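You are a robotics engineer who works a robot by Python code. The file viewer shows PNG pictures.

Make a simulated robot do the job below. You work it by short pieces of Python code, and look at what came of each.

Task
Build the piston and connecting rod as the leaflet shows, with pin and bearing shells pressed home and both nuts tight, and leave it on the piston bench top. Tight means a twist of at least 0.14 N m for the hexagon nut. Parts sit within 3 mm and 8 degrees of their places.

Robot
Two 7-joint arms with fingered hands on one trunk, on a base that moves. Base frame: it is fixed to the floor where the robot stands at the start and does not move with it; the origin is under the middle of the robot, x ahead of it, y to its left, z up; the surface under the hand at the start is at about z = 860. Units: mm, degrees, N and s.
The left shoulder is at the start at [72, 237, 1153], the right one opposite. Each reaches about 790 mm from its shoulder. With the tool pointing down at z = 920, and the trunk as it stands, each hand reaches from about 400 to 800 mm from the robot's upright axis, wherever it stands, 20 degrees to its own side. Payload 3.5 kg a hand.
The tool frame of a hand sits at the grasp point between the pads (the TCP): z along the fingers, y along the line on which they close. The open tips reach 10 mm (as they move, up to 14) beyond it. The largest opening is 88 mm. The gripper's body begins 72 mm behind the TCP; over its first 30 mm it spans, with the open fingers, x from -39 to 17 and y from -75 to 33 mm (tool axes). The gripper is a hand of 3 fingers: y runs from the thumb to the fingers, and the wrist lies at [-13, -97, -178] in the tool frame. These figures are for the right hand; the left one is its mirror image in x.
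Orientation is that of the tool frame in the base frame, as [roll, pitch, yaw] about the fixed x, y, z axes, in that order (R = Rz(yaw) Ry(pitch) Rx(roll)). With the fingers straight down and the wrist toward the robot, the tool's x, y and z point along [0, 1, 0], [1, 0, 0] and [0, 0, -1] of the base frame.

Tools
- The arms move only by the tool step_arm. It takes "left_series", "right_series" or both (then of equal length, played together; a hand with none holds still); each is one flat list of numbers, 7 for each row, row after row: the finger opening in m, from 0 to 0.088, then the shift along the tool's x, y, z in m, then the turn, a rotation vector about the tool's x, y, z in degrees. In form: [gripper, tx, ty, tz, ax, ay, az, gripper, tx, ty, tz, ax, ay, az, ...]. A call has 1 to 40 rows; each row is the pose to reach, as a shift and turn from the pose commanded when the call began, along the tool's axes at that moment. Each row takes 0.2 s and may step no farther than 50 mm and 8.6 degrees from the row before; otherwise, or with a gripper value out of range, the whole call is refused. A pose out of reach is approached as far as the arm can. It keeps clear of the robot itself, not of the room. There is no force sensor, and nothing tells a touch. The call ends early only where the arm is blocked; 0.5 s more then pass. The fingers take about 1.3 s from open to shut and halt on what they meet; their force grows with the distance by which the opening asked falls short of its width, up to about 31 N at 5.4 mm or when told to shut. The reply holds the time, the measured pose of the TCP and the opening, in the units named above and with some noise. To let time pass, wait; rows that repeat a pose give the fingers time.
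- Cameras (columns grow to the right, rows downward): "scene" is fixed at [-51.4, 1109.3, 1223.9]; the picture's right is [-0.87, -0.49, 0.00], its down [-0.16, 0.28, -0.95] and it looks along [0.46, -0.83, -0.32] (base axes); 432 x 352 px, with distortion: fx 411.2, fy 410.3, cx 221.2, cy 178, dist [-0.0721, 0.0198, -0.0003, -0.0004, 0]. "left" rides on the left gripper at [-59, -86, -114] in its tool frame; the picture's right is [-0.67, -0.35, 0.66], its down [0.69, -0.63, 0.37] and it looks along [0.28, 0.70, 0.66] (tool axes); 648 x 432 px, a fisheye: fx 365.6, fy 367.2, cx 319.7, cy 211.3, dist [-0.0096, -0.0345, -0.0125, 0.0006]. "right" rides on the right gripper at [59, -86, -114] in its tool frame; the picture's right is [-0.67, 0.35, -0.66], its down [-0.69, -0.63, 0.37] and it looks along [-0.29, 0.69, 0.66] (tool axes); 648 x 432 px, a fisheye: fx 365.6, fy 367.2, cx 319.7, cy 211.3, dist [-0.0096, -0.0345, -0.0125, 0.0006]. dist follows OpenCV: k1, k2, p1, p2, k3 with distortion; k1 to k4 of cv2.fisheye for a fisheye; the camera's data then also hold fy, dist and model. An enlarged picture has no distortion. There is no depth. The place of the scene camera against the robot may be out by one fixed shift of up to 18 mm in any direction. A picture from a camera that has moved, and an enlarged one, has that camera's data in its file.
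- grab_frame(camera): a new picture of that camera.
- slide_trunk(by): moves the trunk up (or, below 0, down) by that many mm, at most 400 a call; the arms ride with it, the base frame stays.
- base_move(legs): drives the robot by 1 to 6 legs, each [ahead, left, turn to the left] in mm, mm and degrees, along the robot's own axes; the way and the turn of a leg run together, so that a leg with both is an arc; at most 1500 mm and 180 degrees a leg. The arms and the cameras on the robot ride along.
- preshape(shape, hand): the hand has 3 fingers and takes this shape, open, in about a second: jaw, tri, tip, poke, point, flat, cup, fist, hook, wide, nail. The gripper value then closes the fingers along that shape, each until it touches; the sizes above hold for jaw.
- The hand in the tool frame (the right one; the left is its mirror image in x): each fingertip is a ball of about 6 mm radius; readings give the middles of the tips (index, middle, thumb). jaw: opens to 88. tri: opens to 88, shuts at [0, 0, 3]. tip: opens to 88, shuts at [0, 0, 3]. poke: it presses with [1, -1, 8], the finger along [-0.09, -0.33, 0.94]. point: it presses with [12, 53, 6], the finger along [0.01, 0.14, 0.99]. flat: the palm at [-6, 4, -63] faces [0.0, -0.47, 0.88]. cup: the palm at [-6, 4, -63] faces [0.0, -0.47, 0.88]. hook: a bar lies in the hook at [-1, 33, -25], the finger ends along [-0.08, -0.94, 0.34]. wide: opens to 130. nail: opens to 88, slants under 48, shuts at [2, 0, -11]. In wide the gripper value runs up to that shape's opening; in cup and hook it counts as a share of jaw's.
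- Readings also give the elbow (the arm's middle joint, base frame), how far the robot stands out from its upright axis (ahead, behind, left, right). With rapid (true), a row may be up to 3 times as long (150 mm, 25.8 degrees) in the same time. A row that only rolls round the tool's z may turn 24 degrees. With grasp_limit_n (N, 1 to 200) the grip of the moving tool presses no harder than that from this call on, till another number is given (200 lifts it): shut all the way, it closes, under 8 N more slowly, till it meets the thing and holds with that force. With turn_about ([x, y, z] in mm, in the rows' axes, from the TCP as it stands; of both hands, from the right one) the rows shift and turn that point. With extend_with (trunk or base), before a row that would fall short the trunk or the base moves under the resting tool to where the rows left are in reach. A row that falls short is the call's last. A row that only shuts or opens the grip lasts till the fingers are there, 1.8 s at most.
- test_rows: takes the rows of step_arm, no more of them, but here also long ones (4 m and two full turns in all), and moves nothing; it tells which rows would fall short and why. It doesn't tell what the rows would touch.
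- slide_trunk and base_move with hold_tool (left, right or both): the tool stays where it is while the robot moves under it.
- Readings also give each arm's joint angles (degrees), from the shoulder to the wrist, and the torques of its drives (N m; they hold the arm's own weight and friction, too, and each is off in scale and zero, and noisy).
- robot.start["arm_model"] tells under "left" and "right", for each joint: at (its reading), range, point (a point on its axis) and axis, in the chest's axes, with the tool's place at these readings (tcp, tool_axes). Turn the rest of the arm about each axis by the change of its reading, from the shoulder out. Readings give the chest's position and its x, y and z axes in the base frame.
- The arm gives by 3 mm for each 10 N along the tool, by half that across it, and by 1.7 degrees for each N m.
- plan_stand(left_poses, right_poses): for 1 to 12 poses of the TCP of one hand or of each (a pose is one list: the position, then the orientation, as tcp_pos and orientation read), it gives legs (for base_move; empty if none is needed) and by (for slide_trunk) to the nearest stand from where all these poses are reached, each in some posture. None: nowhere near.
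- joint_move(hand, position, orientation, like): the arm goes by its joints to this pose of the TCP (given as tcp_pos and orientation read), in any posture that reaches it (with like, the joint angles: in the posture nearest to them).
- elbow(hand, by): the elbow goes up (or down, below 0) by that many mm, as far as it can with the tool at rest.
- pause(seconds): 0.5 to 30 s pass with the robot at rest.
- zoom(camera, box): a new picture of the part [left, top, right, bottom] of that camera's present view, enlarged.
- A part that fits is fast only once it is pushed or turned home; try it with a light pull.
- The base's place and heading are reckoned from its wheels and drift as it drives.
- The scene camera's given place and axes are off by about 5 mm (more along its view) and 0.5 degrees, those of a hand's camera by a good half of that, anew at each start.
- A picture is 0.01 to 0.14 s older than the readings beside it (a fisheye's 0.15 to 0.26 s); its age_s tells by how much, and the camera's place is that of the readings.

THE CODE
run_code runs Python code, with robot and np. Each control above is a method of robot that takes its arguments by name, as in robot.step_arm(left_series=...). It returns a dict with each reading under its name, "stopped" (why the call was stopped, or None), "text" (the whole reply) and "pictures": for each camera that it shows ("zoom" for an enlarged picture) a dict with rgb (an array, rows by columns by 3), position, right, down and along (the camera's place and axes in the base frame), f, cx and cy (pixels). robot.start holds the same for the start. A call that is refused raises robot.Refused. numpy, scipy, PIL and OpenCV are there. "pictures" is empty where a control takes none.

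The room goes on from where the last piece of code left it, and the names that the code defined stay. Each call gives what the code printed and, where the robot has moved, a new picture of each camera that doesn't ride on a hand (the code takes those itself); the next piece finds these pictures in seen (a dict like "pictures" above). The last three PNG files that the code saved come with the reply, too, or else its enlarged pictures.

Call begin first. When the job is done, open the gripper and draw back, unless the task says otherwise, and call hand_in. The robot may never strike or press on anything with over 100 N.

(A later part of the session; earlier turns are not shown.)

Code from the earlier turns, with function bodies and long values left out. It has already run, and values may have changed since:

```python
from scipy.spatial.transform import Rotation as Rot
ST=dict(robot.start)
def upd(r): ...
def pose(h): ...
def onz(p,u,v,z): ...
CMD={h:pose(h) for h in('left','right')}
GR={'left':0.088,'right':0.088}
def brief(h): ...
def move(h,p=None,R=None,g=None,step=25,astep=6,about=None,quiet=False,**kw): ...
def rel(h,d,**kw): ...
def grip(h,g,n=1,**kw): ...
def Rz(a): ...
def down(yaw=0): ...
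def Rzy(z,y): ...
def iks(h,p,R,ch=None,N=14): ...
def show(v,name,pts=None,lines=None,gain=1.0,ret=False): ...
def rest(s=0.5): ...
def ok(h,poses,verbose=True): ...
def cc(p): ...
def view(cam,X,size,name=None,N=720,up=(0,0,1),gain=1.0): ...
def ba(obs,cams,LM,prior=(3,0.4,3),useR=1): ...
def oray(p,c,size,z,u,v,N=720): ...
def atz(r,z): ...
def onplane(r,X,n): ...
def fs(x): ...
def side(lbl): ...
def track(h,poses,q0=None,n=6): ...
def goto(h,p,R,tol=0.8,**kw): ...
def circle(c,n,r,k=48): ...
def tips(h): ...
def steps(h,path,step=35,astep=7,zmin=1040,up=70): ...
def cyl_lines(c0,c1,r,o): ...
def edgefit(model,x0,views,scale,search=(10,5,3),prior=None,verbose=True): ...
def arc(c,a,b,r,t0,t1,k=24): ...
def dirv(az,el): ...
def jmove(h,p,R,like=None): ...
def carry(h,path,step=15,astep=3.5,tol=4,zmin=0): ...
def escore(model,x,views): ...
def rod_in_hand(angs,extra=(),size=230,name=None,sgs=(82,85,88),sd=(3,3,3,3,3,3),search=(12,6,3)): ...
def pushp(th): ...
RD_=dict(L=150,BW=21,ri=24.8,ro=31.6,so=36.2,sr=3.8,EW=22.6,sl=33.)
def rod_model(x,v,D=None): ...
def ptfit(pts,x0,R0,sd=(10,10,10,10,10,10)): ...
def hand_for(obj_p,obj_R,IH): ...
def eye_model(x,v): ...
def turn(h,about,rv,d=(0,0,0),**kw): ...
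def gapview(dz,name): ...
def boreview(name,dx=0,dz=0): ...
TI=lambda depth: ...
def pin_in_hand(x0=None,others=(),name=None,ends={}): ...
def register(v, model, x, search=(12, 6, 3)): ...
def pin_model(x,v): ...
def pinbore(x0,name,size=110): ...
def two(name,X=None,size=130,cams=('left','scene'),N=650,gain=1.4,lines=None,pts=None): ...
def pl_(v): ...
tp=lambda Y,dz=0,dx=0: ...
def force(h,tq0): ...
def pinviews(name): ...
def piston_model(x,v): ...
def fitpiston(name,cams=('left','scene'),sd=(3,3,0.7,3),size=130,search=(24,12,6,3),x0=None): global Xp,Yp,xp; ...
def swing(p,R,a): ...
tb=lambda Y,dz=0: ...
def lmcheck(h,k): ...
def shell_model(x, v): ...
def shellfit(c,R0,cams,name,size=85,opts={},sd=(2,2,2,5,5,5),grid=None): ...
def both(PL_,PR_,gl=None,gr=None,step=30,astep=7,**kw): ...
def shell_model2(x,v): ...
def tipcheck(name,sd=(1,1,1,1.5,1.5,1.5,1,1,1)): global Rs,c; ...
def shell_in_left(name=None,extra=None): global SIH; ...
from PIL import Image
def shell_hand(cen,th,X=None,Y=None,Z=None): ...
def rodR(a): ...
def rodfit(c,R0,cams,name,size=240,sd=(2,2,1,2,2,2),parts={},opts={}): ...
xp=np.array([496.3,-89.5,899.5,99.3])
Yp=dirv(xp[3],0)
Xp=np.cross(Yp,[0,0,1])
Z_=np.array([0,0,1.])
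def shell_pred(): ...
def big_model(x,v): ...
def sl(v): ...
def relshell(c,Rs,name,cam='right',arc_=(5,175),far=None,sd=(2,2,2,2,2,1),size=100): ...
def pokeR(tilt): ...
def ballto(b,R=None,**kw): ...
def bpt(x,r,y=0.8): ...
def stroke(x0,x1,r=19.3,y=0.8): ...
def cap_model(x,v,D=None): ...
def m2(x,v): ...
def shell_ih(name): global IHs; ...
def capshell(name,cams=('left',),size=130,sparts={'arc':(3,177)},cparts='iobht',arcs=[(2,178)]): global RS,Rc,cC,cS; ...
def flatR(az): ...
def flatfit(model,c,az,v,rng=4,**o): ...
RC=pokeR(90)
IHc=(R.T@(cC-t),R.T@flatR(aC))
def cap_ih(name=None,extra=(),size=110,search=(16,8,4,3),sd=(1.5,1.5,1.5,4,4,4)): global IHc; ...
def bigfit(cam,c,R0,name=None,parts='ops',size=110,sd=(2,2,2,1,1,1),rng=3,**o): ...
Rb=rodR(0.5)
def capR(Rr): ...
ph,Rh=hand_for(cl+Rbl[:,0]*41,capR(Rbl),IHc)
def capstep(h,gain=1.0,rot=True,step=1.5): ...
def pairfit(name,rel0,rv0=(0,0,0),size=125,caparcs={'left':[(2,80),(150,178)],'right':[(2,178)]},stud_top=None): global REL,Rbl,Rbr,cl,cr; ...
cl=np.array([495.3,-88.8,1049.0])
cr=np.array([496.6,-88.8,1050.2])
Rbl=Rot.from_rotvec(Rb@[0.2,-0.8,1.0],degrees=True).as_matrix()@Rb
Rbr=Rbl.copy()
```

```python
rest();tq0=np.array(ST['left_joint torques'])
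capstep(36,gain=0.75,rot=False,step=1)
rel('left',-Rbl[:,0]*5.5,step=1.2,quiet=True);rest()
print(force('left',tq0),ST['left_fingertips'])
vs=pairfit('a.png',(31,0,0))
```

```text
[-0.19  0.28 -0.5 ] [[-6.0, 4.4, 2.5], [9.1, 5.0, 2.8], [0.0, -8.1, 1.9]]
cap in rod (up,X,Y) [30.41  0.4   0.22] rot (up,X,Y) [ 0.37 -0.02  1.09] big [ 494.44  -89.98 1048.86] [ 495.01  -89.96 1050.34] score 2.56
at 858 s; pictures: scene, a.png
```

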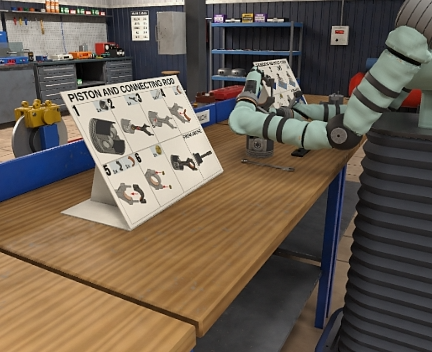

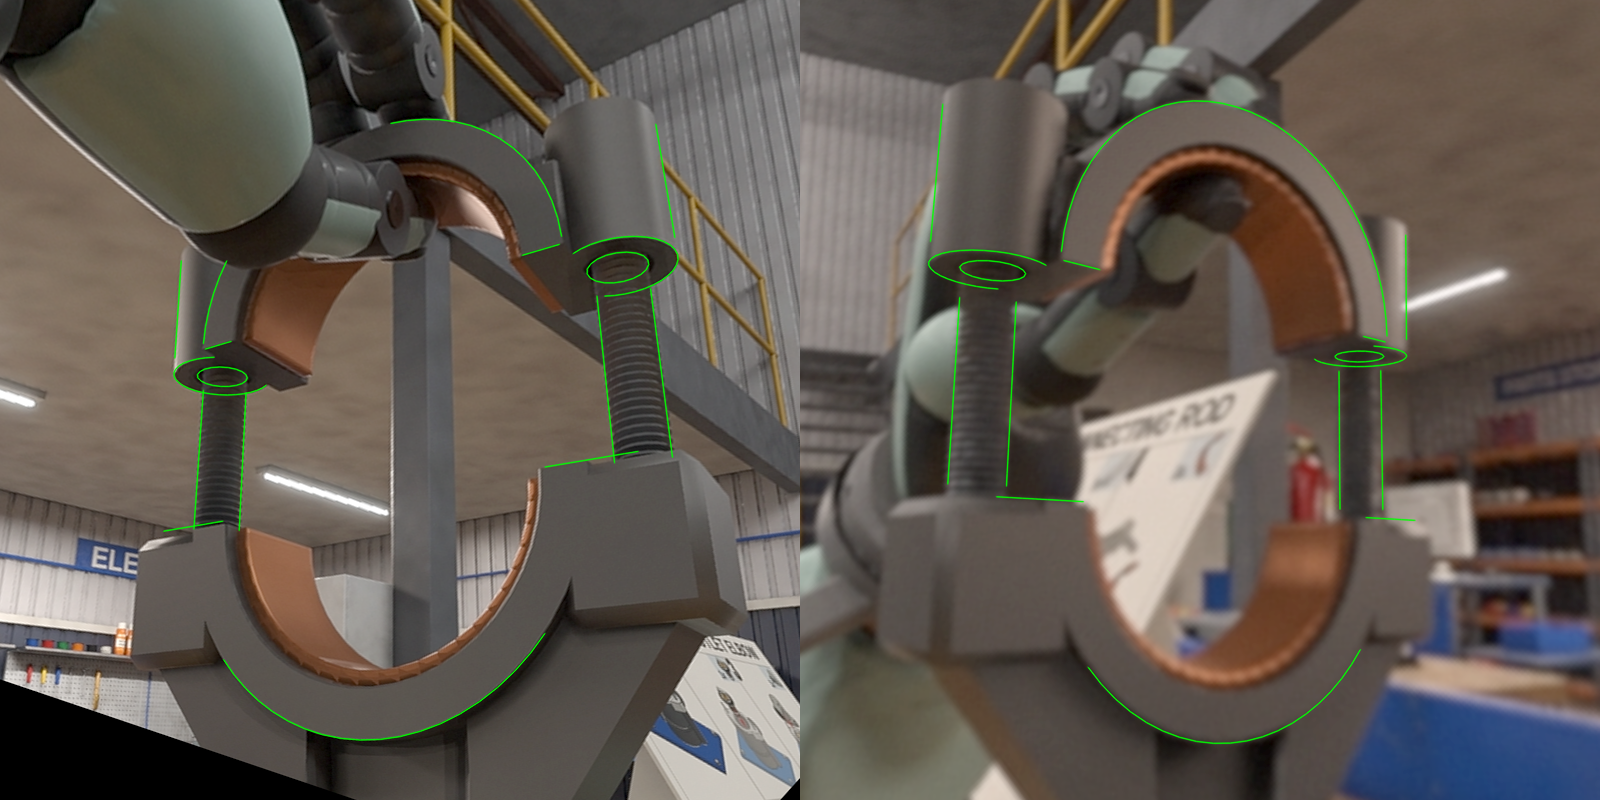

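```python
capstep(24,gain=0.5,step=2);print(force('left',tq0))
for k in range(3):
    rel('left',-Rbl[:,0]*7,step=2,quiet=True);rest();F=force('left',tq0);print(F,ST['left_fingertips'],brief('left'))
    if abs(F[2])>8: break
vs=two('a.png',cl+Z_*8,size=125,cams=('left','right'),N=800)
```

```text
[-0.17  0.07 -0.26]
[ 0.11  0.57 -0.39] [[-6.0, 4.4, 2.5], [8.3, 4.5, 2.9], [0.0, -8.1, 1.9]] left: [495.6, -88.0, 1096.1] [86.6, -0.1, 11.9] open 2.4 q [28.9, -0.6, 6.7, 66.3, 157.3, -93.4, -70.1]
[ 0.14 -0.21  0.11] [[-6.0, 4.4, 2.5], [8.3, 4.5, 2.9], [0.0, -8.1, 1.9]] left: [495.1, -85.5, 1089.0] [86.6, -0.1, 11.9] open 2.7 q [29.0, -0.7, 6.9, 64.6, 158.0, -94.8, -70.7]
[-0.02 -0.49  0.16] [[-6.0, 4.4, 2.5], [8.3, 4.5, 2.9], [0.0, -8.1, 1.9]] left: [494.0, -87.5, 1080.8] [86.5, -0.1, 11.9] open 2.7 q [29.3, -0.7, 7.1, 62.8, 158.7, -96.2, -71.4]
at 864 s; pictures: scene, a.png
```

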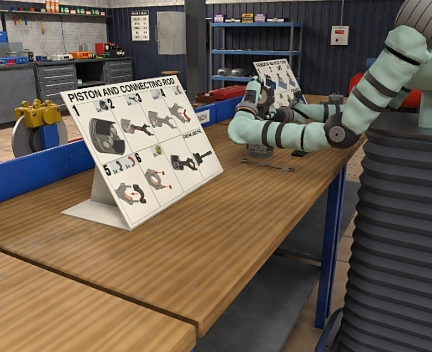

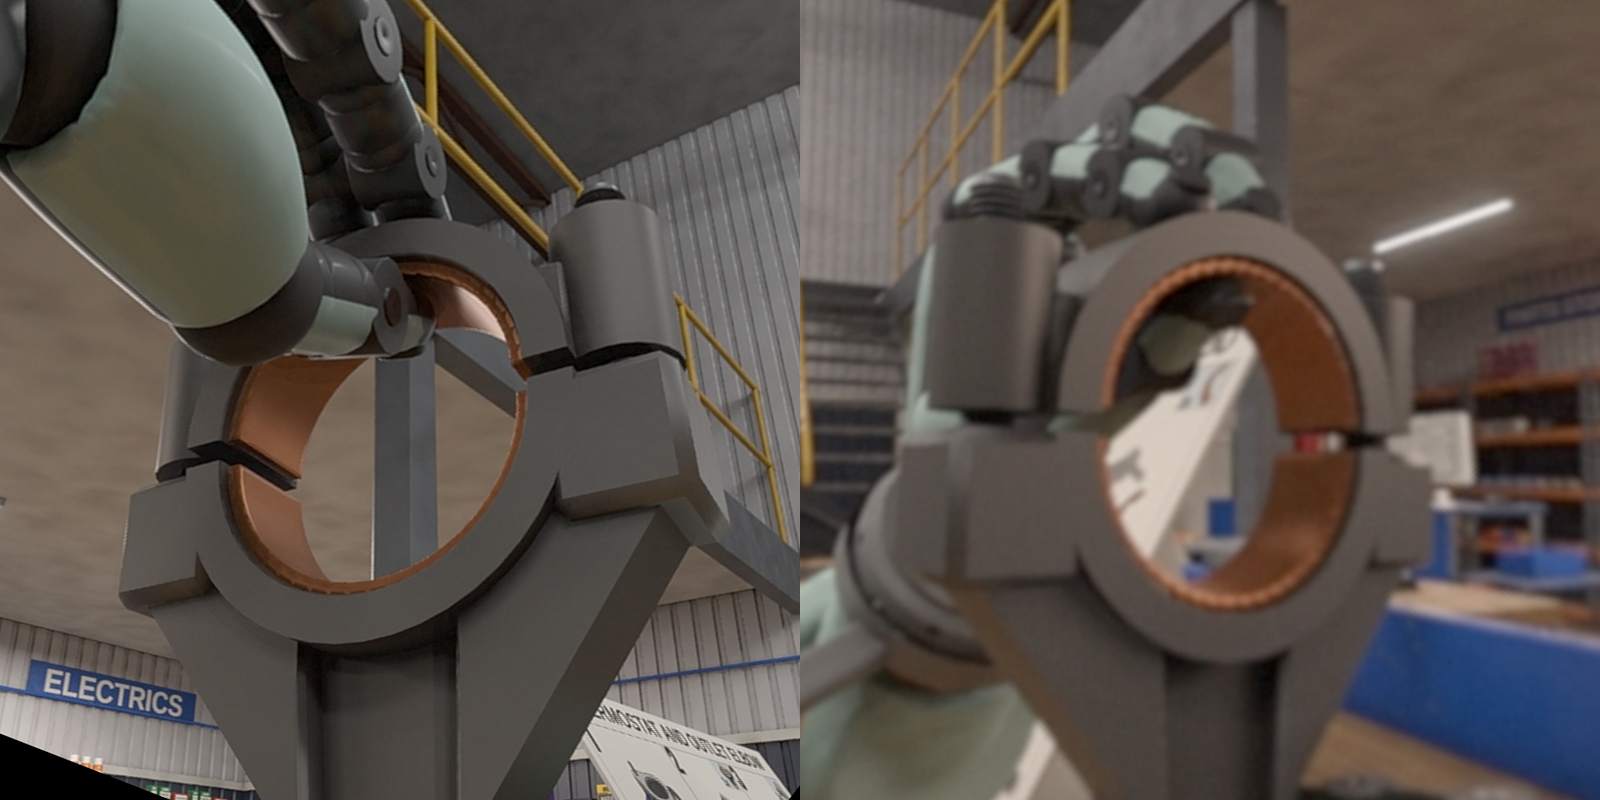

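```python
for k in range(4):
    rel('left',-Rbl[:,0]*2.2,step=1.2,quiet=True);rest();F=force('left',tq0);print(F,ST['left_fingertips'],brief('left'))
    if abs(F[2])>8: break
vs=two('a.png',cl+Z_*8,size=125,cams=('left','right'),N=800)
```

```text
[-0.13 -0.2   0.11] [[-6.0, 4.4, 2.5], [8.3, 4.5, 2.9], [0.0, -8.1, 1.9]] left: [495.3, -87.9, 1079.4] [86.5, -0.1, 11.9] open 2.7 q [29.3, -0.8, 7.1, 62.4, 158.9, -96.6, -71.5]
[ 0.01 -0.09 -4.3 ] [[-6.0, 4.4, 2.5], [8.3, 4.5, 2.9], [-0.4, -7.1, 1.9]] left: [494.5, -87.4, 1078.3] [86.3, -0.1, 11.9] open 2.7 q [29.3, -0.8, 7.1, 62.0, 159.1, -96.9, -71.6]
[ 1.46 -0.83 -7.21] [[-4.5, 6.0, 3.3], [9.9, 6.5, 3.4], [-0.4, -6.6, 1.3]] left: [494.3, -87.3, 1075.8] [86.4, -0.2, 11.9] open 1.9 q [29.5, -0.8, 7.2, 61.3, 159.5, -97.5, -71.8]
[  1.69  -0.39 -11.42] [[-2.6, 7.1, 3.4], [8.4, 7.0, 2.8], [-0.2, -5.2, 0.2]] left: [495.2, -86.6, 1075.6] [86.3, -0.3, 11.7] open 2.2 q [29.7, -0.8, 7.3, 60.9, 159.6, -97.8, -72.0]
at 869 s; pictures: scene, a.png
```

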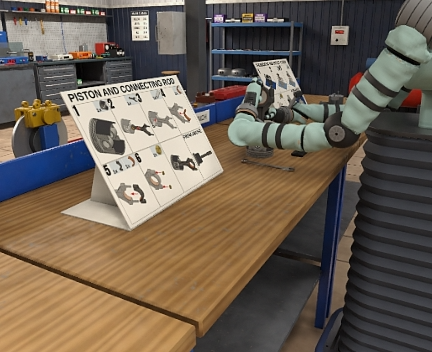

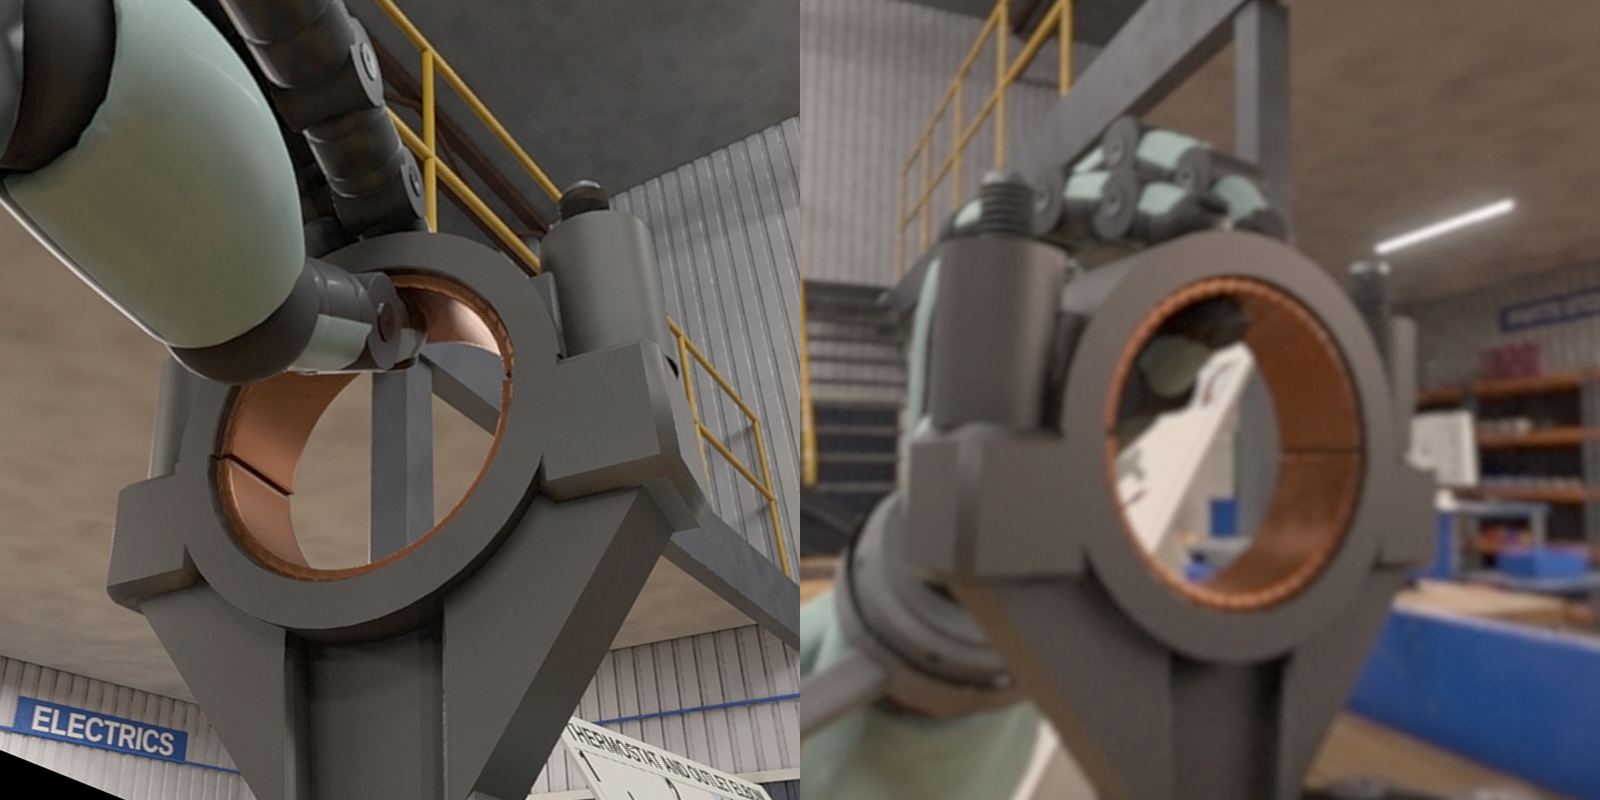

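```python
rel('left',Z_*4.2,step=2,quiet=True);rest();print(force('left',tq0))
grip('right',36,3,quiet=True)
rel('right',-Z_*28,step=7);rest()
two('a.png',xp[:3]+Z_*70,size=170,cams=('right','scene'),N=600)
grip('right',0,1,grasp_limit_n=25);rest();print(ST['right_fingertips'],force('left',tq0))
Rh=Rzy(-Yp,Xp);phl=xp[:3]+Z_*87+Yp*3+Xp*1.0
pa=[(CMD['left'][0]+Yp*55,CMD['left'][1]),(xp[:3]+Z_*140+Yp*75,Rot.from_rotvec(Yp*45,degrees=True).as_matrix()@RC),(phl+Yp*60,Rh),(phl,Rh)]
track('left',pa);print(ok('left',pa))
```

```text
[ 1.52  0.06 -4.77]
right: [494.6, -91.2, 955.5] [101.7, -89.6, 178.6] open 35.9 q [24.3, 6.8, -19.6, 66.5, 123.5, -48.4, 3.6] err (array([ 1.1, -0.1, -0.1]), array([-0.1, -0.1,  0.1]))
right: [494.6, -92.4, 955.7] [97.2, -89.6, -177.0] open 20.1 q [24.4, 6.8, -19.6, 66.4, 123.4, -48.3, 3.7] err (array([ 1.1, -1.3,  0.1]), array([-0. , -0.1, -0. ]))
[[2.0, 12.7, 2.8], [-9.3, 12.7, 3.1], [0.1, -17.4, 2.4]] [ 0.12 -0.71 -5.27]
   left [ 485.  -32. 1077.] [  30.   -6.   29.   64.  153. -115.  -53.] 0.0 elbow [ 184.   77. 1013.] wrist [462. 138. 969.]
   left [ 480.  -16. 1040.] [ 15.  -5.  18.  82. 132. -79. -26.] 0.0 elbow [112.  90. 980.] wrist [392. 149. 960.]
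   left [483. -27. 987.] [  6.  10.  -5.  93. 103. -42.  21.] 0.0 elbow [ 71. 160. 973.] wrist [357. 130. 974.]
   left [494. -86. 987.] [ 10.   9. -14.  90.  98. -31.  20.] 0.0 elbow [ 90. 148. 975.] wrist [367.  71. 974.]
True
at 876 s; pictures: scene, a.png
```

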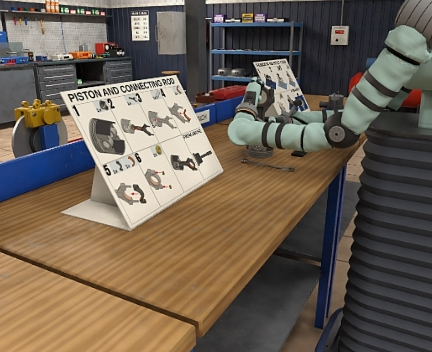

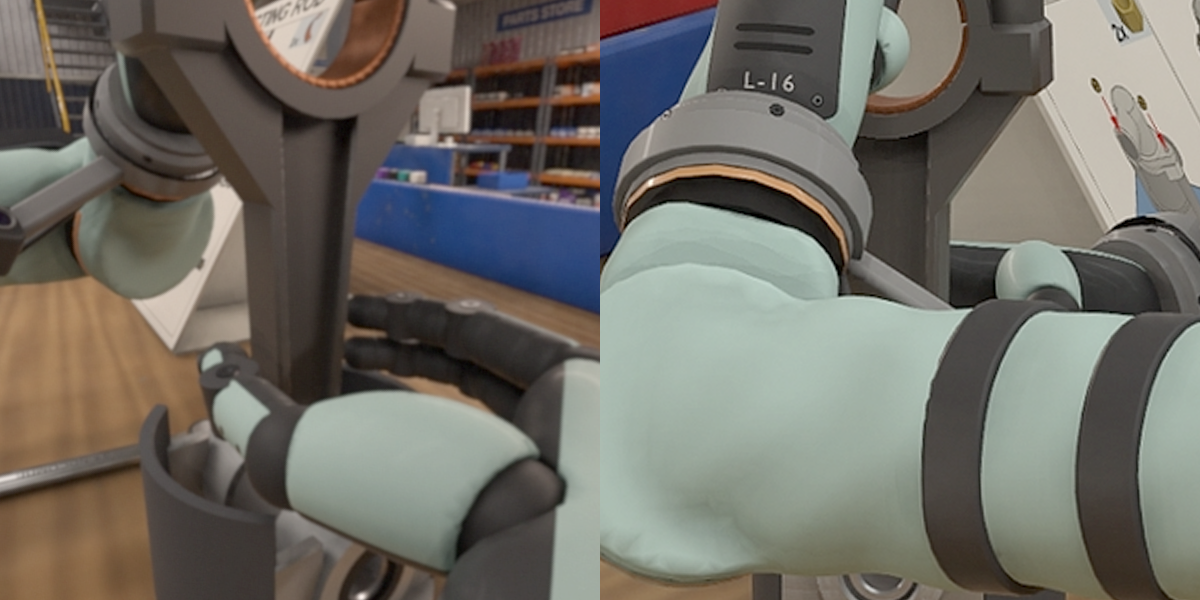

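```python
grip('left',22,3,grasp_limit_n=200,quiet=True)
rel('left',Yp*30,step=7,quiet=True);GR['left']=0.048
steps('left',[(xp[:3]+Z_*150+Yp*60,Rot.from_rotvec(Yp*45,degrees=True).as_matrix()@RC),(phl+Yp*45,Rh)],step=20,astep=6,zmin=0);rest()
cl,Rbl,_=bigfit('left',cl,Rbl,'a.png',parts='o',rng=4,sd=(2,2,2,.5,.5,.5))
two('b.png',xp[:3]+Z_*110,size=240,cams=('left','scene','right'),N=560)
```

```text
left: [482.1, -30.0, 1050.0] [88.8, 45.1, 8.7] open 48.6 q [12.7, 7.7, -0.9, 84.2, 144.3, -59.9, -38.5] (array([-0.9,  0.5,  0.4]), array([-0.2,  0.1, -0. ])) [110.5, 147.4, 977.5]
left: [486.3, -42.5, 986.4] [-90.5, 89.6, -170.2] open 48.6 q [11.5, 27.3, -25.7, 93.6, 122.9, -17.3, 4.7] (array([ 0.1, -0.3, -0.2]), array([-0.1,  0.4,  0.1])) [99.9, 235.9, 1002.9]
left big [ 495.6   -89.28 1048.78] rot [0.04 0.01 0.  ] score 4.01
at 884 s; pictures: scene, a.png, b.png
```

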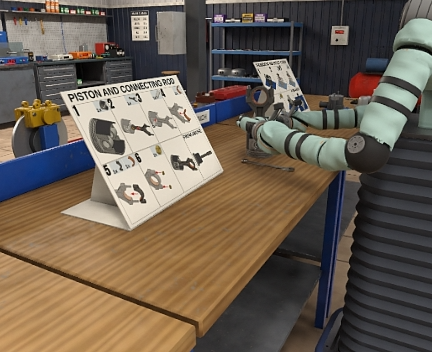

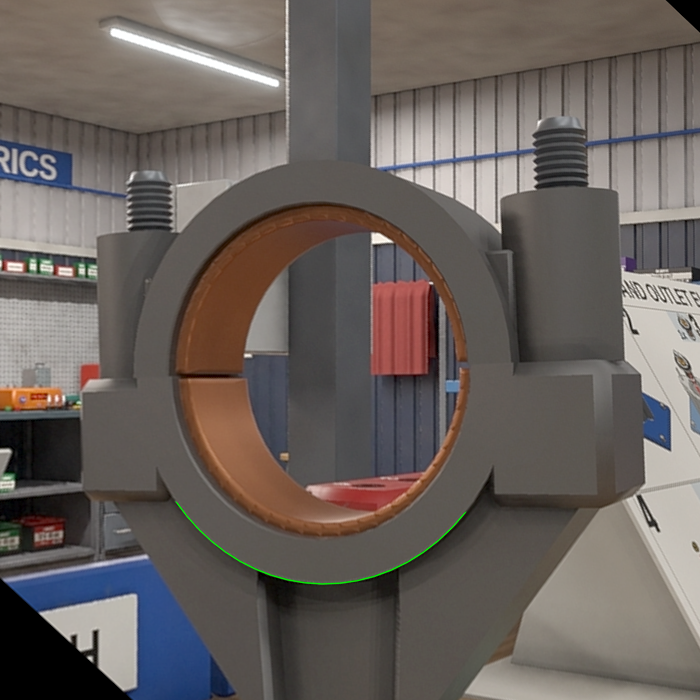

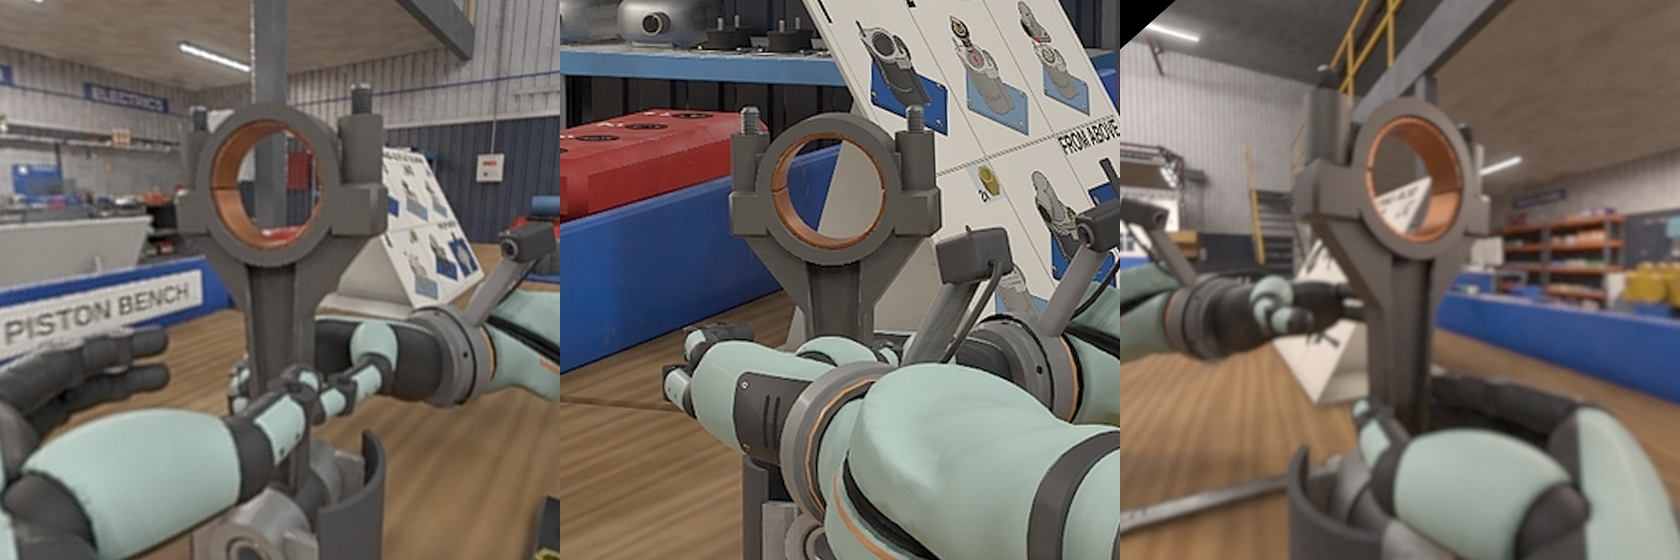

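```python
ax_=(cl-xp[:3])/np.linalg.norm(cl-xp[:3]);phl=xp[:3]+ax_*86.5+Yp*3;print(ax_,phl)
move('left',phl,Rh,step=7);rest()
def ringm(x,v):
    R=Rot.from_rotvec(x[3:6],degrees=True).as_matrix()@v['R0'];c=x[:3];X,Y,Z=R.T;o=v['position'];s=v.setdefault('sgn',1 if (o-c)@Z>0 else -1);f=c+Z*s*10.5;L=[]
    L+=[arc(f,X,Y,31.6,-70,70,30),arc(f,X,Y,31.6,130,230,20)]
    for e in(1,-1):
        b=c+Y*36*e;cl_=cyl_lines(b+X*4,b+X*22,8.4,o);L.append(max(cl_,key=lambda l:(np.mean(l,0)-b)@Y*e))
        if e in v.get('studs',(1,-1)): L+=cyl_lines(b+X*25.5,b+X*32,3.75,o)
    return L
def ringfit(c,R0,cams,name,size=115,rng=4,sd=(2,2,2,1,1,1),**o):
    vs=[]
    for cam in cams:
        v=view(cam,c+R0[:,0]*3,size,None,N=700);v['R0']=R0;v.update(o);vs.append(v)
    g=np.arange(-rng,rng+.1,0.7)
    st=max([np.r_[c+R0[:,0]*a+R0[:,1]*b,0,0,0] for a in g for b in g],key=lambda y:escore(ringm,y,vs))
    x=edgefit(ringm,st,vs,sd,search=(8,5,3),verbose=False);R=Rot.from_rotvec(x[3:],degrees=True).as_matrix()@R0
    print(cams,'big',x[:3],'rot',R0.T@x[3:],'score',round(escore(ringm,x,vs),2))
    if name: Image.fromarray(np.hstack([show(v,None,lines=[(l,0) for l in ringm(x,v)],gain=1.4,ret=True) for v in vs])).save(name)
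    return x[:3],R,vs
cl,Rbl,_=ringfit(cl,Rbl,['left','scene'],'a.png')
print(Rbl.T@(tips('left')-cl).T)
two('b.png',xp[:3]+Z_*80,size=130,cams=('left','right'),N=560)
```

```text
[0.01 0.   1.  ] [494.27 -86.46 986.09]
left: [493.7, -86.7, 985.6] [-68.7, 89.7, -148.5] open 48.6 q [15.4, 24.0, -30.9, 91.5, 118.1, -11.2, 5.1] err (array([-0.6, -0.2, -0.5]), array([-0.2,  0.3, -0. ]))
['left', 'scene'] big [ 495.77  -89.95 1048.56] rot [ 1.98  0.08 -1.18] score 3.09
[[-58.37 -71.97 -62.62]
 [ 28.6   28.53 -32.71]
 [  0.09  -0.38   2.36]]
at 886 s; pictures: scene, a.png, b.png
```

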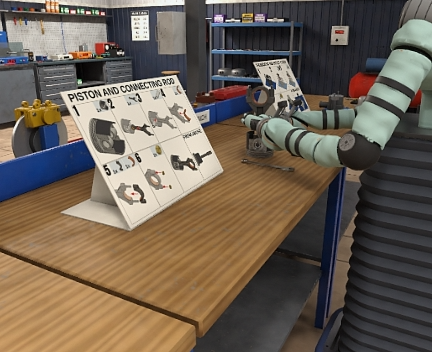

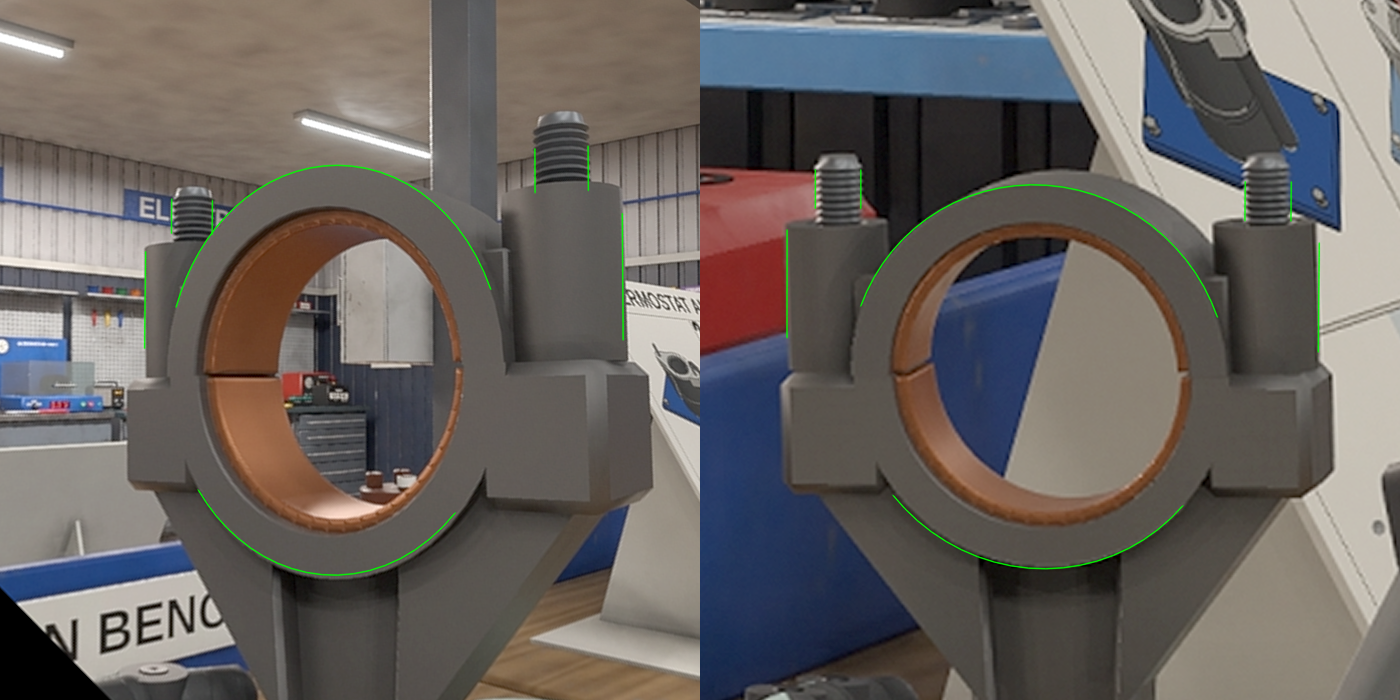

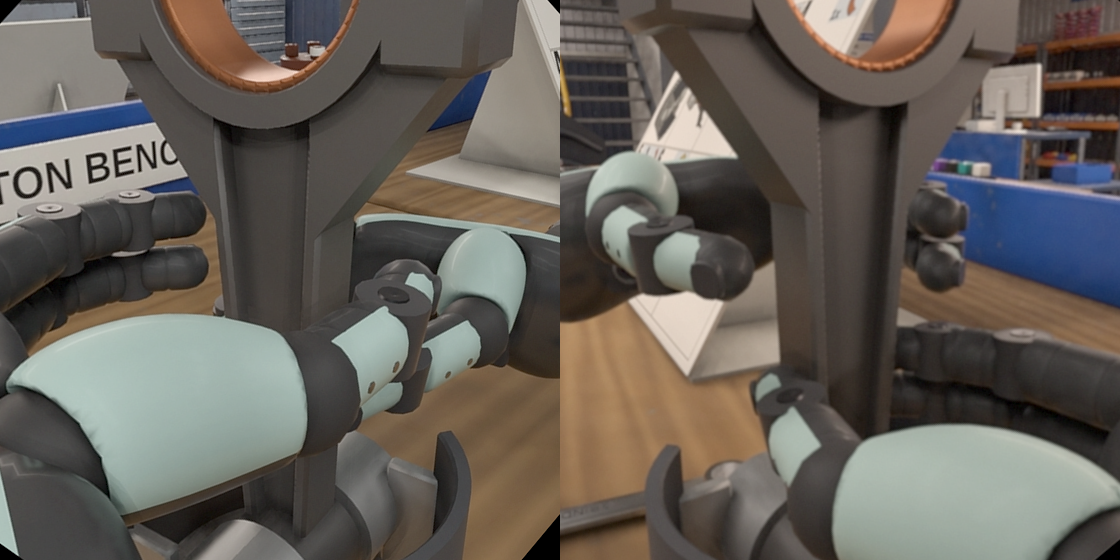

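```python
rel('left',Xp*1.2-Yp*0.7,quiet=True)
grip('left',0,1,grasp_limit_n=25);rest();print(ST['left_fingertips'])
grip('right',44,3,grasp_limit_n=200,quiet=True)
rel('right',-Yp*50+Z_*10,step=10,quiet=True);rest()
cl,Rbl,_=ringfit(cl,Rbl,['left','scene'],None)
pa=[(np.array([490,-200,1040.]),CMD['right'][1]),(np.array([430,-200,1010.]),down(30)),(np.array([400,-175,960.]),down(30))]
track('right',pa);print(ok('right',pa))
for yw in(-60,-30,0,30,60,90,120,150):
    print(yw);track('right',pa+[(np.array([440,-150,1130.]),down(30)),(np.array([460,-96,1085.]),down(yw))][:0]) if 0 else None
    iks('right',np.array([460,-96,1085.]),down(yw),N=6)
```

```text
left: [493.8, -88.1, 987.2] [-87.3, 89.7, -167.1] open 20.1 q [15.6, 24.0, -31.1, 91.4, 118.0, -11.1, 5.2] err (array([-1.8, -1.2,  1.1]), array([-0.1,  0.3, -0. ]))
[[-7.1, 15.3, 3.1], [8.5, 15.3, 3.1], [0.1, -18.6, 1.9]]
['left', 'scene'] big [ 496.88  -90.33 1048.65] rot [ 0.25 -0.04 -0.44] score 3.05
   right [ 490. -200. 1040.] [ 19.  13.  -3.  86. 114. -65.  32.] 0.0 elbow [ 143. -428.  995.] wrist [ 426. -392. 1027.]
   right [ 430. -200. 1010.] [ 47.  41. -49. 119.  67. -94.  71.] 0.0 elbow [ 249. -519. 1123.] wrist [ 352. -259. 1188.]
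   right [ 400. -175.  960.] [ 43.  38. -57. 119.  56. -91.  75.] 0.0 elbow [ 239. -506. 1098.] wrist [ 322. -234. 1138.]
True
-60
   right [ 119.    9. -111.   75. -110.  104.  -72.] margin 32 elbow [ 302. -254. 1395.] wrist [ 401.  -18. 1263.]
-30
   right [ 121.   17. -111.   91. -118.   87.  -78.] margin 36 elbow [ 306. -293. 1417.] wrist [ 370.  -59. 1263.]
   right [ 117.   19. -106.   92.  111.  -92.  154.] margin 18 elbow [ 314. -304. 1402.] wrist [ 370.  -58. 1263.]
0
   right [  90.   29.  -78.  102.   86. -104.  127.] margin 42 elbow [ 341. -394. 1292.] wrist [ 363. -109. 1263.]
   right [ 43. -18. -20. 100. 105. 141. 152.] margin 5 elbow [ 209. -243. 1061.] wrist [ 363. -109. 1263.]
   right [ 119.   26. -111.  102. -127.   68.  -89.] margin 36 elbow [ 311. -341. 1423.] wrist [ 363. -109. 1263.]
30
   right [ 78.  33. -66. 105.  78. -89.  84.] margin 39 elbow [ 330. -437. 1240.] wrist [ 382. -155. 1263.]
   right [ 42. -16. -13. 103. 130. 133. 131.] margin 7 elbow [ 212. -257. 1055.] wrist [ 382. -155. 1263.]
   right [ 112.   36. -106.  105. -128.   50. -113.] margin 36 elbow [ 318. -399. 1402.] wrist [ 382. -155. 1263.]
60
   right [ 70.  33. -55.  99.  90. -80.  38.] margin 45 elbow [ 320. -448. 1204.] wrist [ 422. -186. 1263.]
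   right [  63.   27.  -45.   99. -147.   92.  163.] margin 9 elbow [ 310. -430. 1161.] wrist [ 423. -186. 1263.]
   right [ 45. -16.  -3.  98. 143. 138. 100.] margin 7 elbow [ 224. -256. 1067.] wrist [ 422. -186. 1263.]
   right [ 108.   40. -105.  100.  -97.   32. -163.] margin 9 elbow [ 320. -425. 1386.] wrist [ 422. -186. 1263.]
90
   right [ 66.  25. -44.  86. 110. -92.  -0.] margin 48 elbow [ 318. -419. 1176.] wrist [ 473. -193. 1263.]
   right [ 96.  39. -90.  87. -71.  50. 131.] margin 41 elbow [ 331. -434. 1329.] wrist [ 473. -193. 1263.]
   right [ 52. -14.   4.  85. 147. 152.  65.] margin 9 elbow [ 251. -260. 1092.] wrist [ 473. -193. 1263.]
120
   right [  71.   18.  -42.   68.  130. -112.  -26.] margin 34 elbow [ 328. -376. 1191.] wrist [ 519. -174. 1263.]
   right [ 91.  30. -81.  69. -73.  81.  85.] margin 53 elbow [ 341. -396. 1294.] wrist [ 519. -174. 1263.]
150
   right [  81.   11.  -49.   47.  151. -133.  -47.] margin 13 elbow [ 334. -321. 1231.] wrist [ 550. -134. 1263.]
   right [ 96.  17. -87.  48. -78. 110.  40.] margin 40 elbow [ 340. -326. 1297.] wrist [ 550. -134. 1263.]
at 893 s; pictures: scene, 1433_zoom.png, 1434_zoom.png
```

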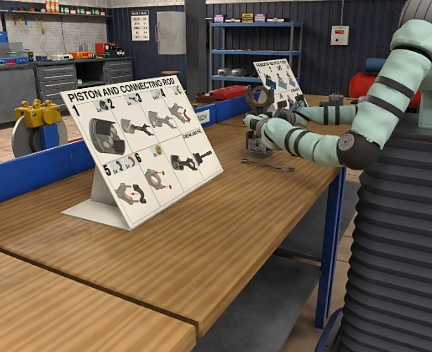

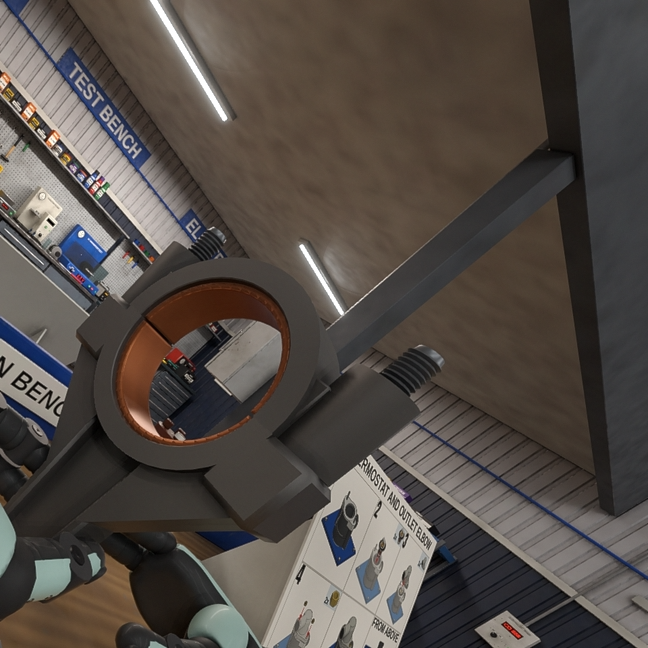

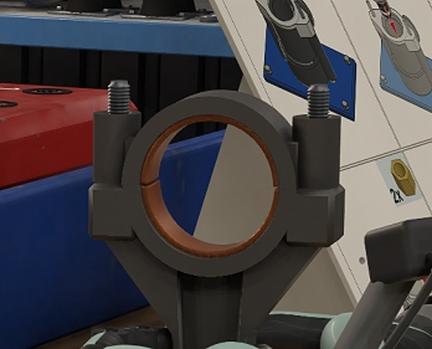

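```python
steps('right',pa,step=25,astep=7,zmin=0);rest()
vs=two('a.png',np.array([383,-178,878.]),size=90,cams=('right','scene'),N=760)
```

```text
right: [490.6, -201.2, 1041.3] [141.1, -89.6, 139.2] open 44.0 q [21.3, 26.6, -18.5, 87.5, 126.3, -48.6, 22.7] (array([ 0.6, -1.2,  1.3]), array([-0.3, -0. ,  0.1])) [155.3, -487.7, 1018.6]
right: [431.6, -200.1, 1010.6] [179.8, 0.1, 120.0] open 44.0 q [50.2, 44.7, -53.1, 120.2, 66.8, -89.6, 72.8] (array([ 1.6, -0.1,  0.6]), array([ 0. , -0.2,  0. ])) [257.2, -530.5, 1146.9]
right: [401.4, -175.1, 961.2] [179.8, 0.0, 120.1] open 44.0 q [44.7, 39.1, -58.3, 120.4, 55.9, -89.6, 76.4] (array([ 1.4, -0.1,  1.2]), array([ 0.1, -0.2,  0.1])) [241.6, -508.4, 1105.1]
at 899 s; pictures: scene, a.png
```

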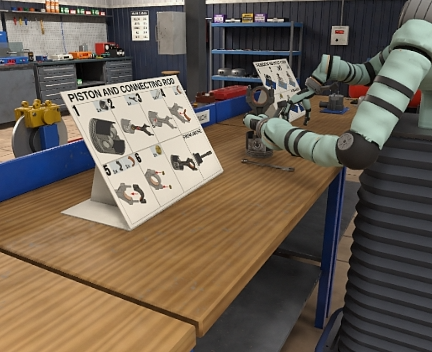

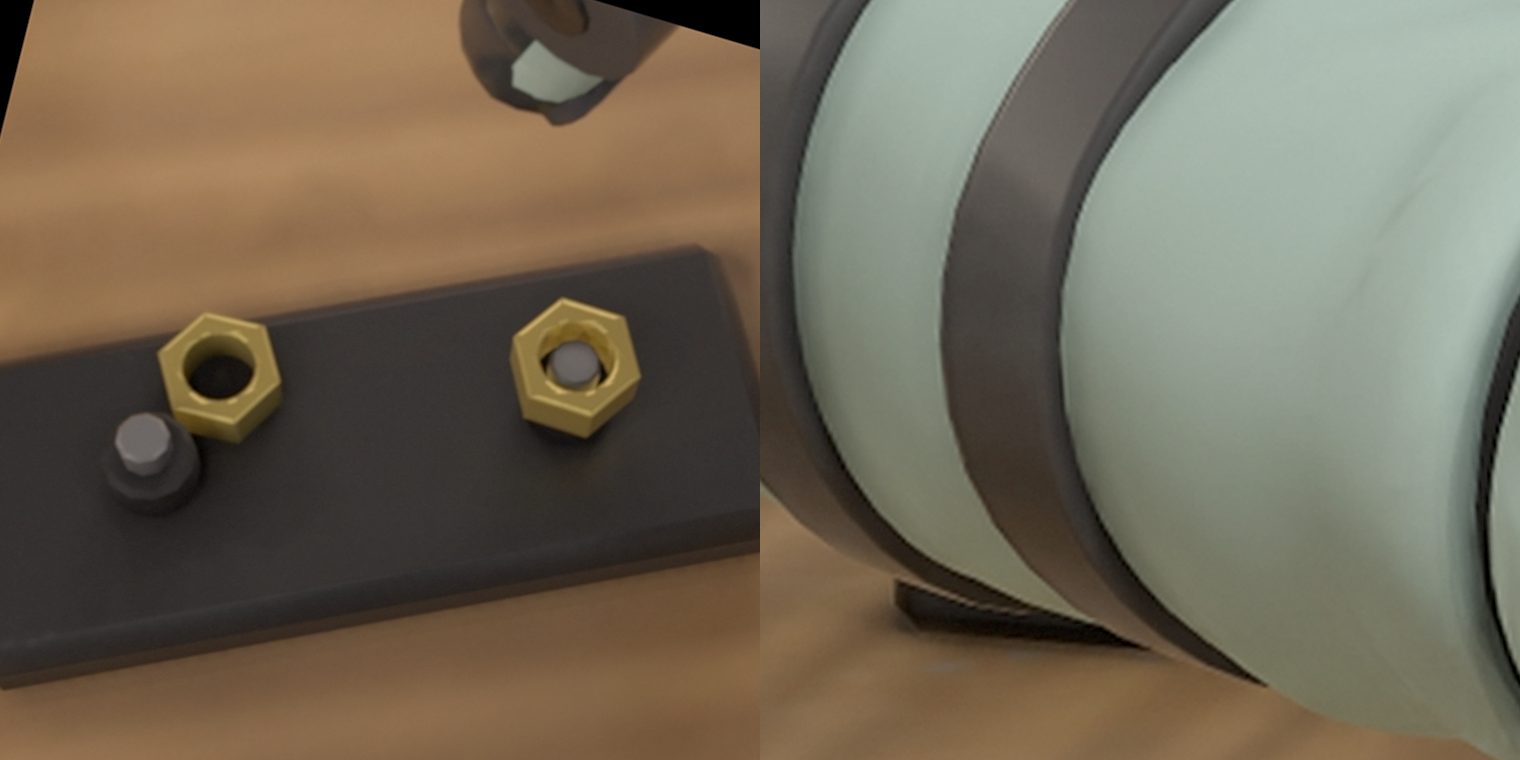

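```python
v=vs[0]
N1=[(563,298),(626,317),(639,372),(590,417),(525,398),(512,340)];N2=[(205,313),(267,325),(282,376),(236,416),(174,404),(158,352)]
for N,z in((N1,886.5),(N2,878)):
    P=np.array([onz(v,*p,z) for p in N]);c=P.mean(0);d=P-c
    print(c,np.linalg.norm(d,axis=1),np.degrees(np.arctan2(d[:,1],d[:,0])))
print('peg',onz(v,143,436,884),onz(v,574,362,884))
for sh in('tri','tip','nail'):
    upd(robot.preshape(shape=sh,hand='right'));GR['right']=0.088
    for g in(24,13):
        grip('right',g,6 if g==24 else 3,quiet=True);rest();print(sh,g,ST['right_opening'],ST['right_fingertips'])
    t,R=pose('right');vv=[view(c,t+R@[0,0,-10],70,None,N=450) for c in('right','left','scene')] if 0 else [view(c,t+R@[0,0,-10],70,None,N=450) for c in('right','scene')]
    Image.fromarray(np.hstack([show(x,None,gain=1.5,ret=True) for x in vv])).save({'tri':'a','tip':'b','nail':'c'}[sh]+'.png')
```

```text
[ 378.85 -199.99  886.5 ] [7.48 7.78 7.34 7.52 7.84 7.5 ] [   0.29  -58.95 -113.81 -178.96  121.92   65.29]
[ 387.84 -159.61  878.  ] [7.01 7.44 7.52 6.97 7.37 7.65] [   8.56  -55.43 -110.61 -171.46  125.52   69.54]
peg [ 377.65 -150.08  884.  ] [ 379.25 -200.11  884.  ]
tri 24 23.3 [[6.5, 17.9, 3.1], [-6.5, 17.9, 2.4], [-0.5, -18.2, 3.4]]
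tri 13 11.2 [[6.7, 12.2, 3.6], [-6.9, 11.3, 3.9], [-0.8, -13.0, 3.1]]
tip 24 24.3 [[-0.3, 18.2, 3.0], [-8.1, -3.0, -38.8], [0.5, -19.1, 2.4]]
tip 13 12.9 [[0.3, 11.3, 3.0], [-6.7, -3.1, -40.1], [-0.6, -13.5, 3.3]]
nail 24 23.8 [[0.8, 18.2, -10.6], [-7.2, -3.3, -40.3], [0.7, -19.1, -12.1]]
nail 13 12.2 [[1.4, 12.9, -10.4], [-7.2, -3.3, -40.3], [2.2, -13.2, -12.1]]
at 917 s; pictures: scene, a.png, b.png, c.png
```

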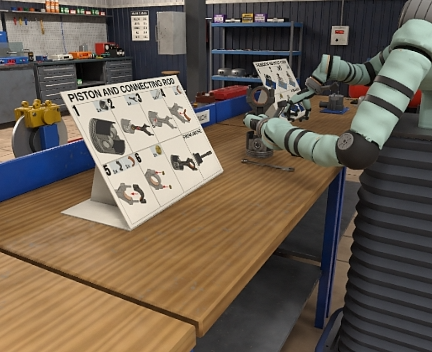

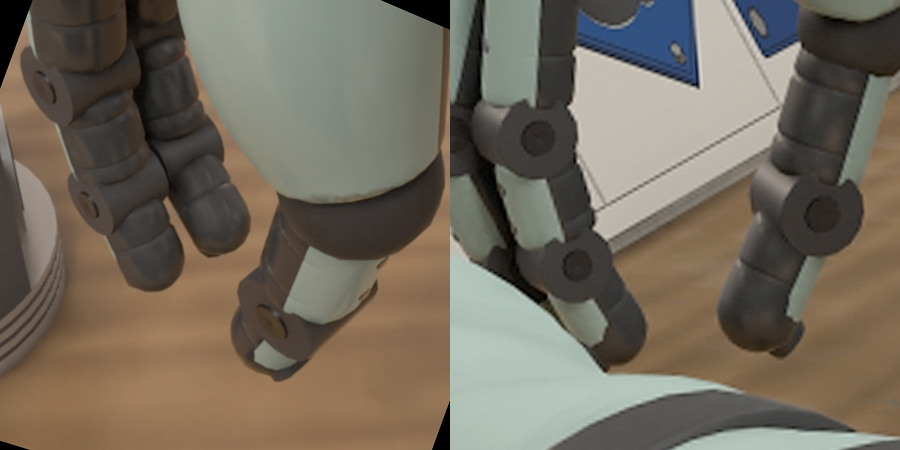

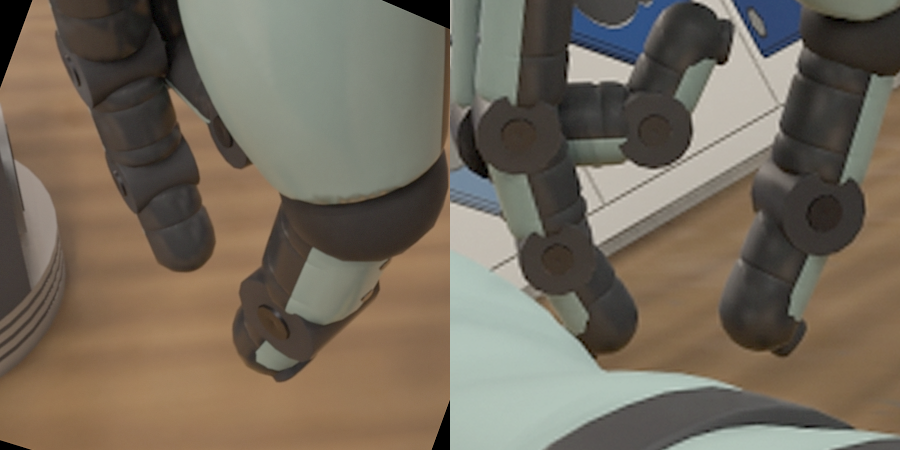

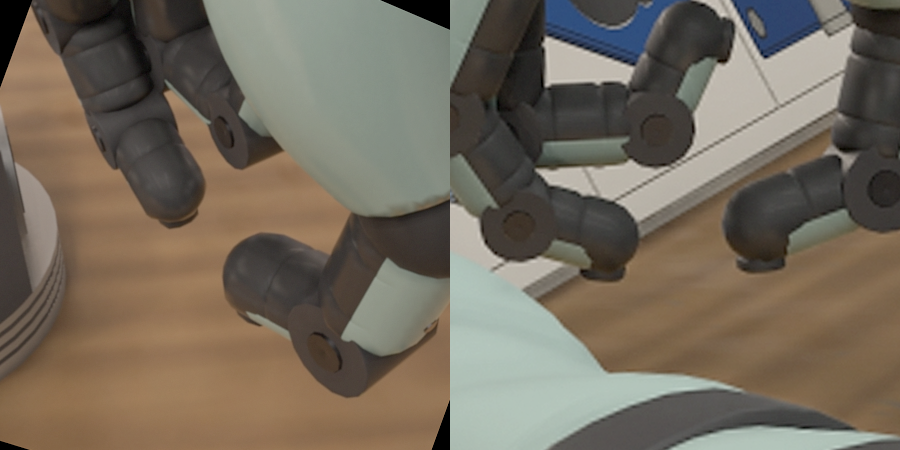

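```python
upd(robot.preshape(shape='tri',hand='right'));GR['right']=0.024
NT={'rc':7.45,'h':6.8,'hr':4.1}
def nut_model(x,v):
    # origin: middle of the top face, Z up, X toward a corner
    R=Rot.from_rotvec(x[3:6],degrees=True).as_matrix()@v['R0'];c=x[:3];X,Y,Z=R.T;o=v['position'];L=[]
    C=[X*np.cos(a)*NT['rc']+Y*np.sin(a)*NT['rc'] for a in np.radians(np.arange(0,361,60))];s=np.linspace(.15,.85,6)[:,None]
    above=(o-c)@Z>0;h=v.get('h',NT['h'])
    for k in range(6):
        n=C[k]+C[k+1];front=(o-c-n/2)@n>0;e=c+C[k]*(1-s)+C[k+1]*s
        if k in v.get('skip',()): continue
        if above or front: L.append(e)
        if front or (o-c)@Z<-h: L.append(e-Z*h)
    if above and v.get('hole',True): L.append(circle(c,Z,NT['hr'],24))
    return L
def nutfit(c,az,cam='right',name=None,size=45,rng=2.5,sd=(2,2,0.5,.3,.3,5),**o):
    v=view(cam,c-Z_*3,size,None,N=600);v['R0']=Rz(az);v.update(o);g=np.arange(-rng,rng+.1,.5)
    st=max([np.r_[c[0]+a,c[1]+b,c[2],0,0,0] for a in g for b in g],key=lambda y:escore(nut_model,y,[v]))
    x=edgefit(nut_model,st,[v],sd,search=(10,6,4),verbose=False);print('nut',x[:3],'az',round(az+x[5],1),'tilt',x[3:5],'score',round(escore(nut_model,x,[v]),2))
    if name: show(v,name,lines=[(l,0) for l in nut_model(x,v)],gain=1.3)
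    return x[:3],az+x[5],v
n1=np.array([378.9,-200,886.5]);Rg=down(92.5)
steps('right',[(n1+Z_*60,Rg)],step=20,astep=8,zmin=0);move('right',n1+Z_*22,Rg,step=10);rest()
n1,a1,_=nutfit(n1,2.5,name='a.png')
print(pose('right')[1].T@(n1-pose('right')[0]))
```

```text
right: [380.9, -199.9, 946.7] [179.7, 0.3, -177.4] open 25.0 q [51.9, 49.4, -63.4, 107.7, 102.6, -62.4, -17.7] (array([2. , 0.1, 0.2]), array([ 0.3, -0.3,  0.1])) [253.8, -545.1, 1159.6]
right: [379.6, -202.0, 908.9] [180.0, 0.3, -177.6] open 25.0 q [48.4, 46.6, -64.5, 103.1, 99.7, -60.2, -22.1] err (array([ 0.7, -2. ,  0.4]), array([ 0. , -0.3, -0.1]))
Traceback (most recent call last):
  File "code197", line 23, in <module>
    n1,a1,_=nutfit(n1,2.5,name='a.png')
            ~~~~~~^^^^^^^^^^^^^^^^^^^^^
  File "code197", line 18, in nutfit
    x=edgefit(nut_model,st,[v],sd,search=(10,6,4),verbose=False);print('nut',x[:3],'az',round(az+x[5],1),'tilt',x[3:5],'score',round(escore(nut_model,x,[v]),2))
  File "code45", line 25, in edgefit
    s=least_squares(f,x,loss='cauchy',x_scale=scale);x=s.x
  File "code45", line 23, in f
    P=proj(v,np.vstack(model(y,v)));r.append(((P-Q)*Nn).sum(1)*w/ppm/0.25)
                                               ~^~
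ValueError: operands could not be broadcast together with shapes (73,2) (79,2)
at 921 s; pictures: scene, 1470_zoom.png
```

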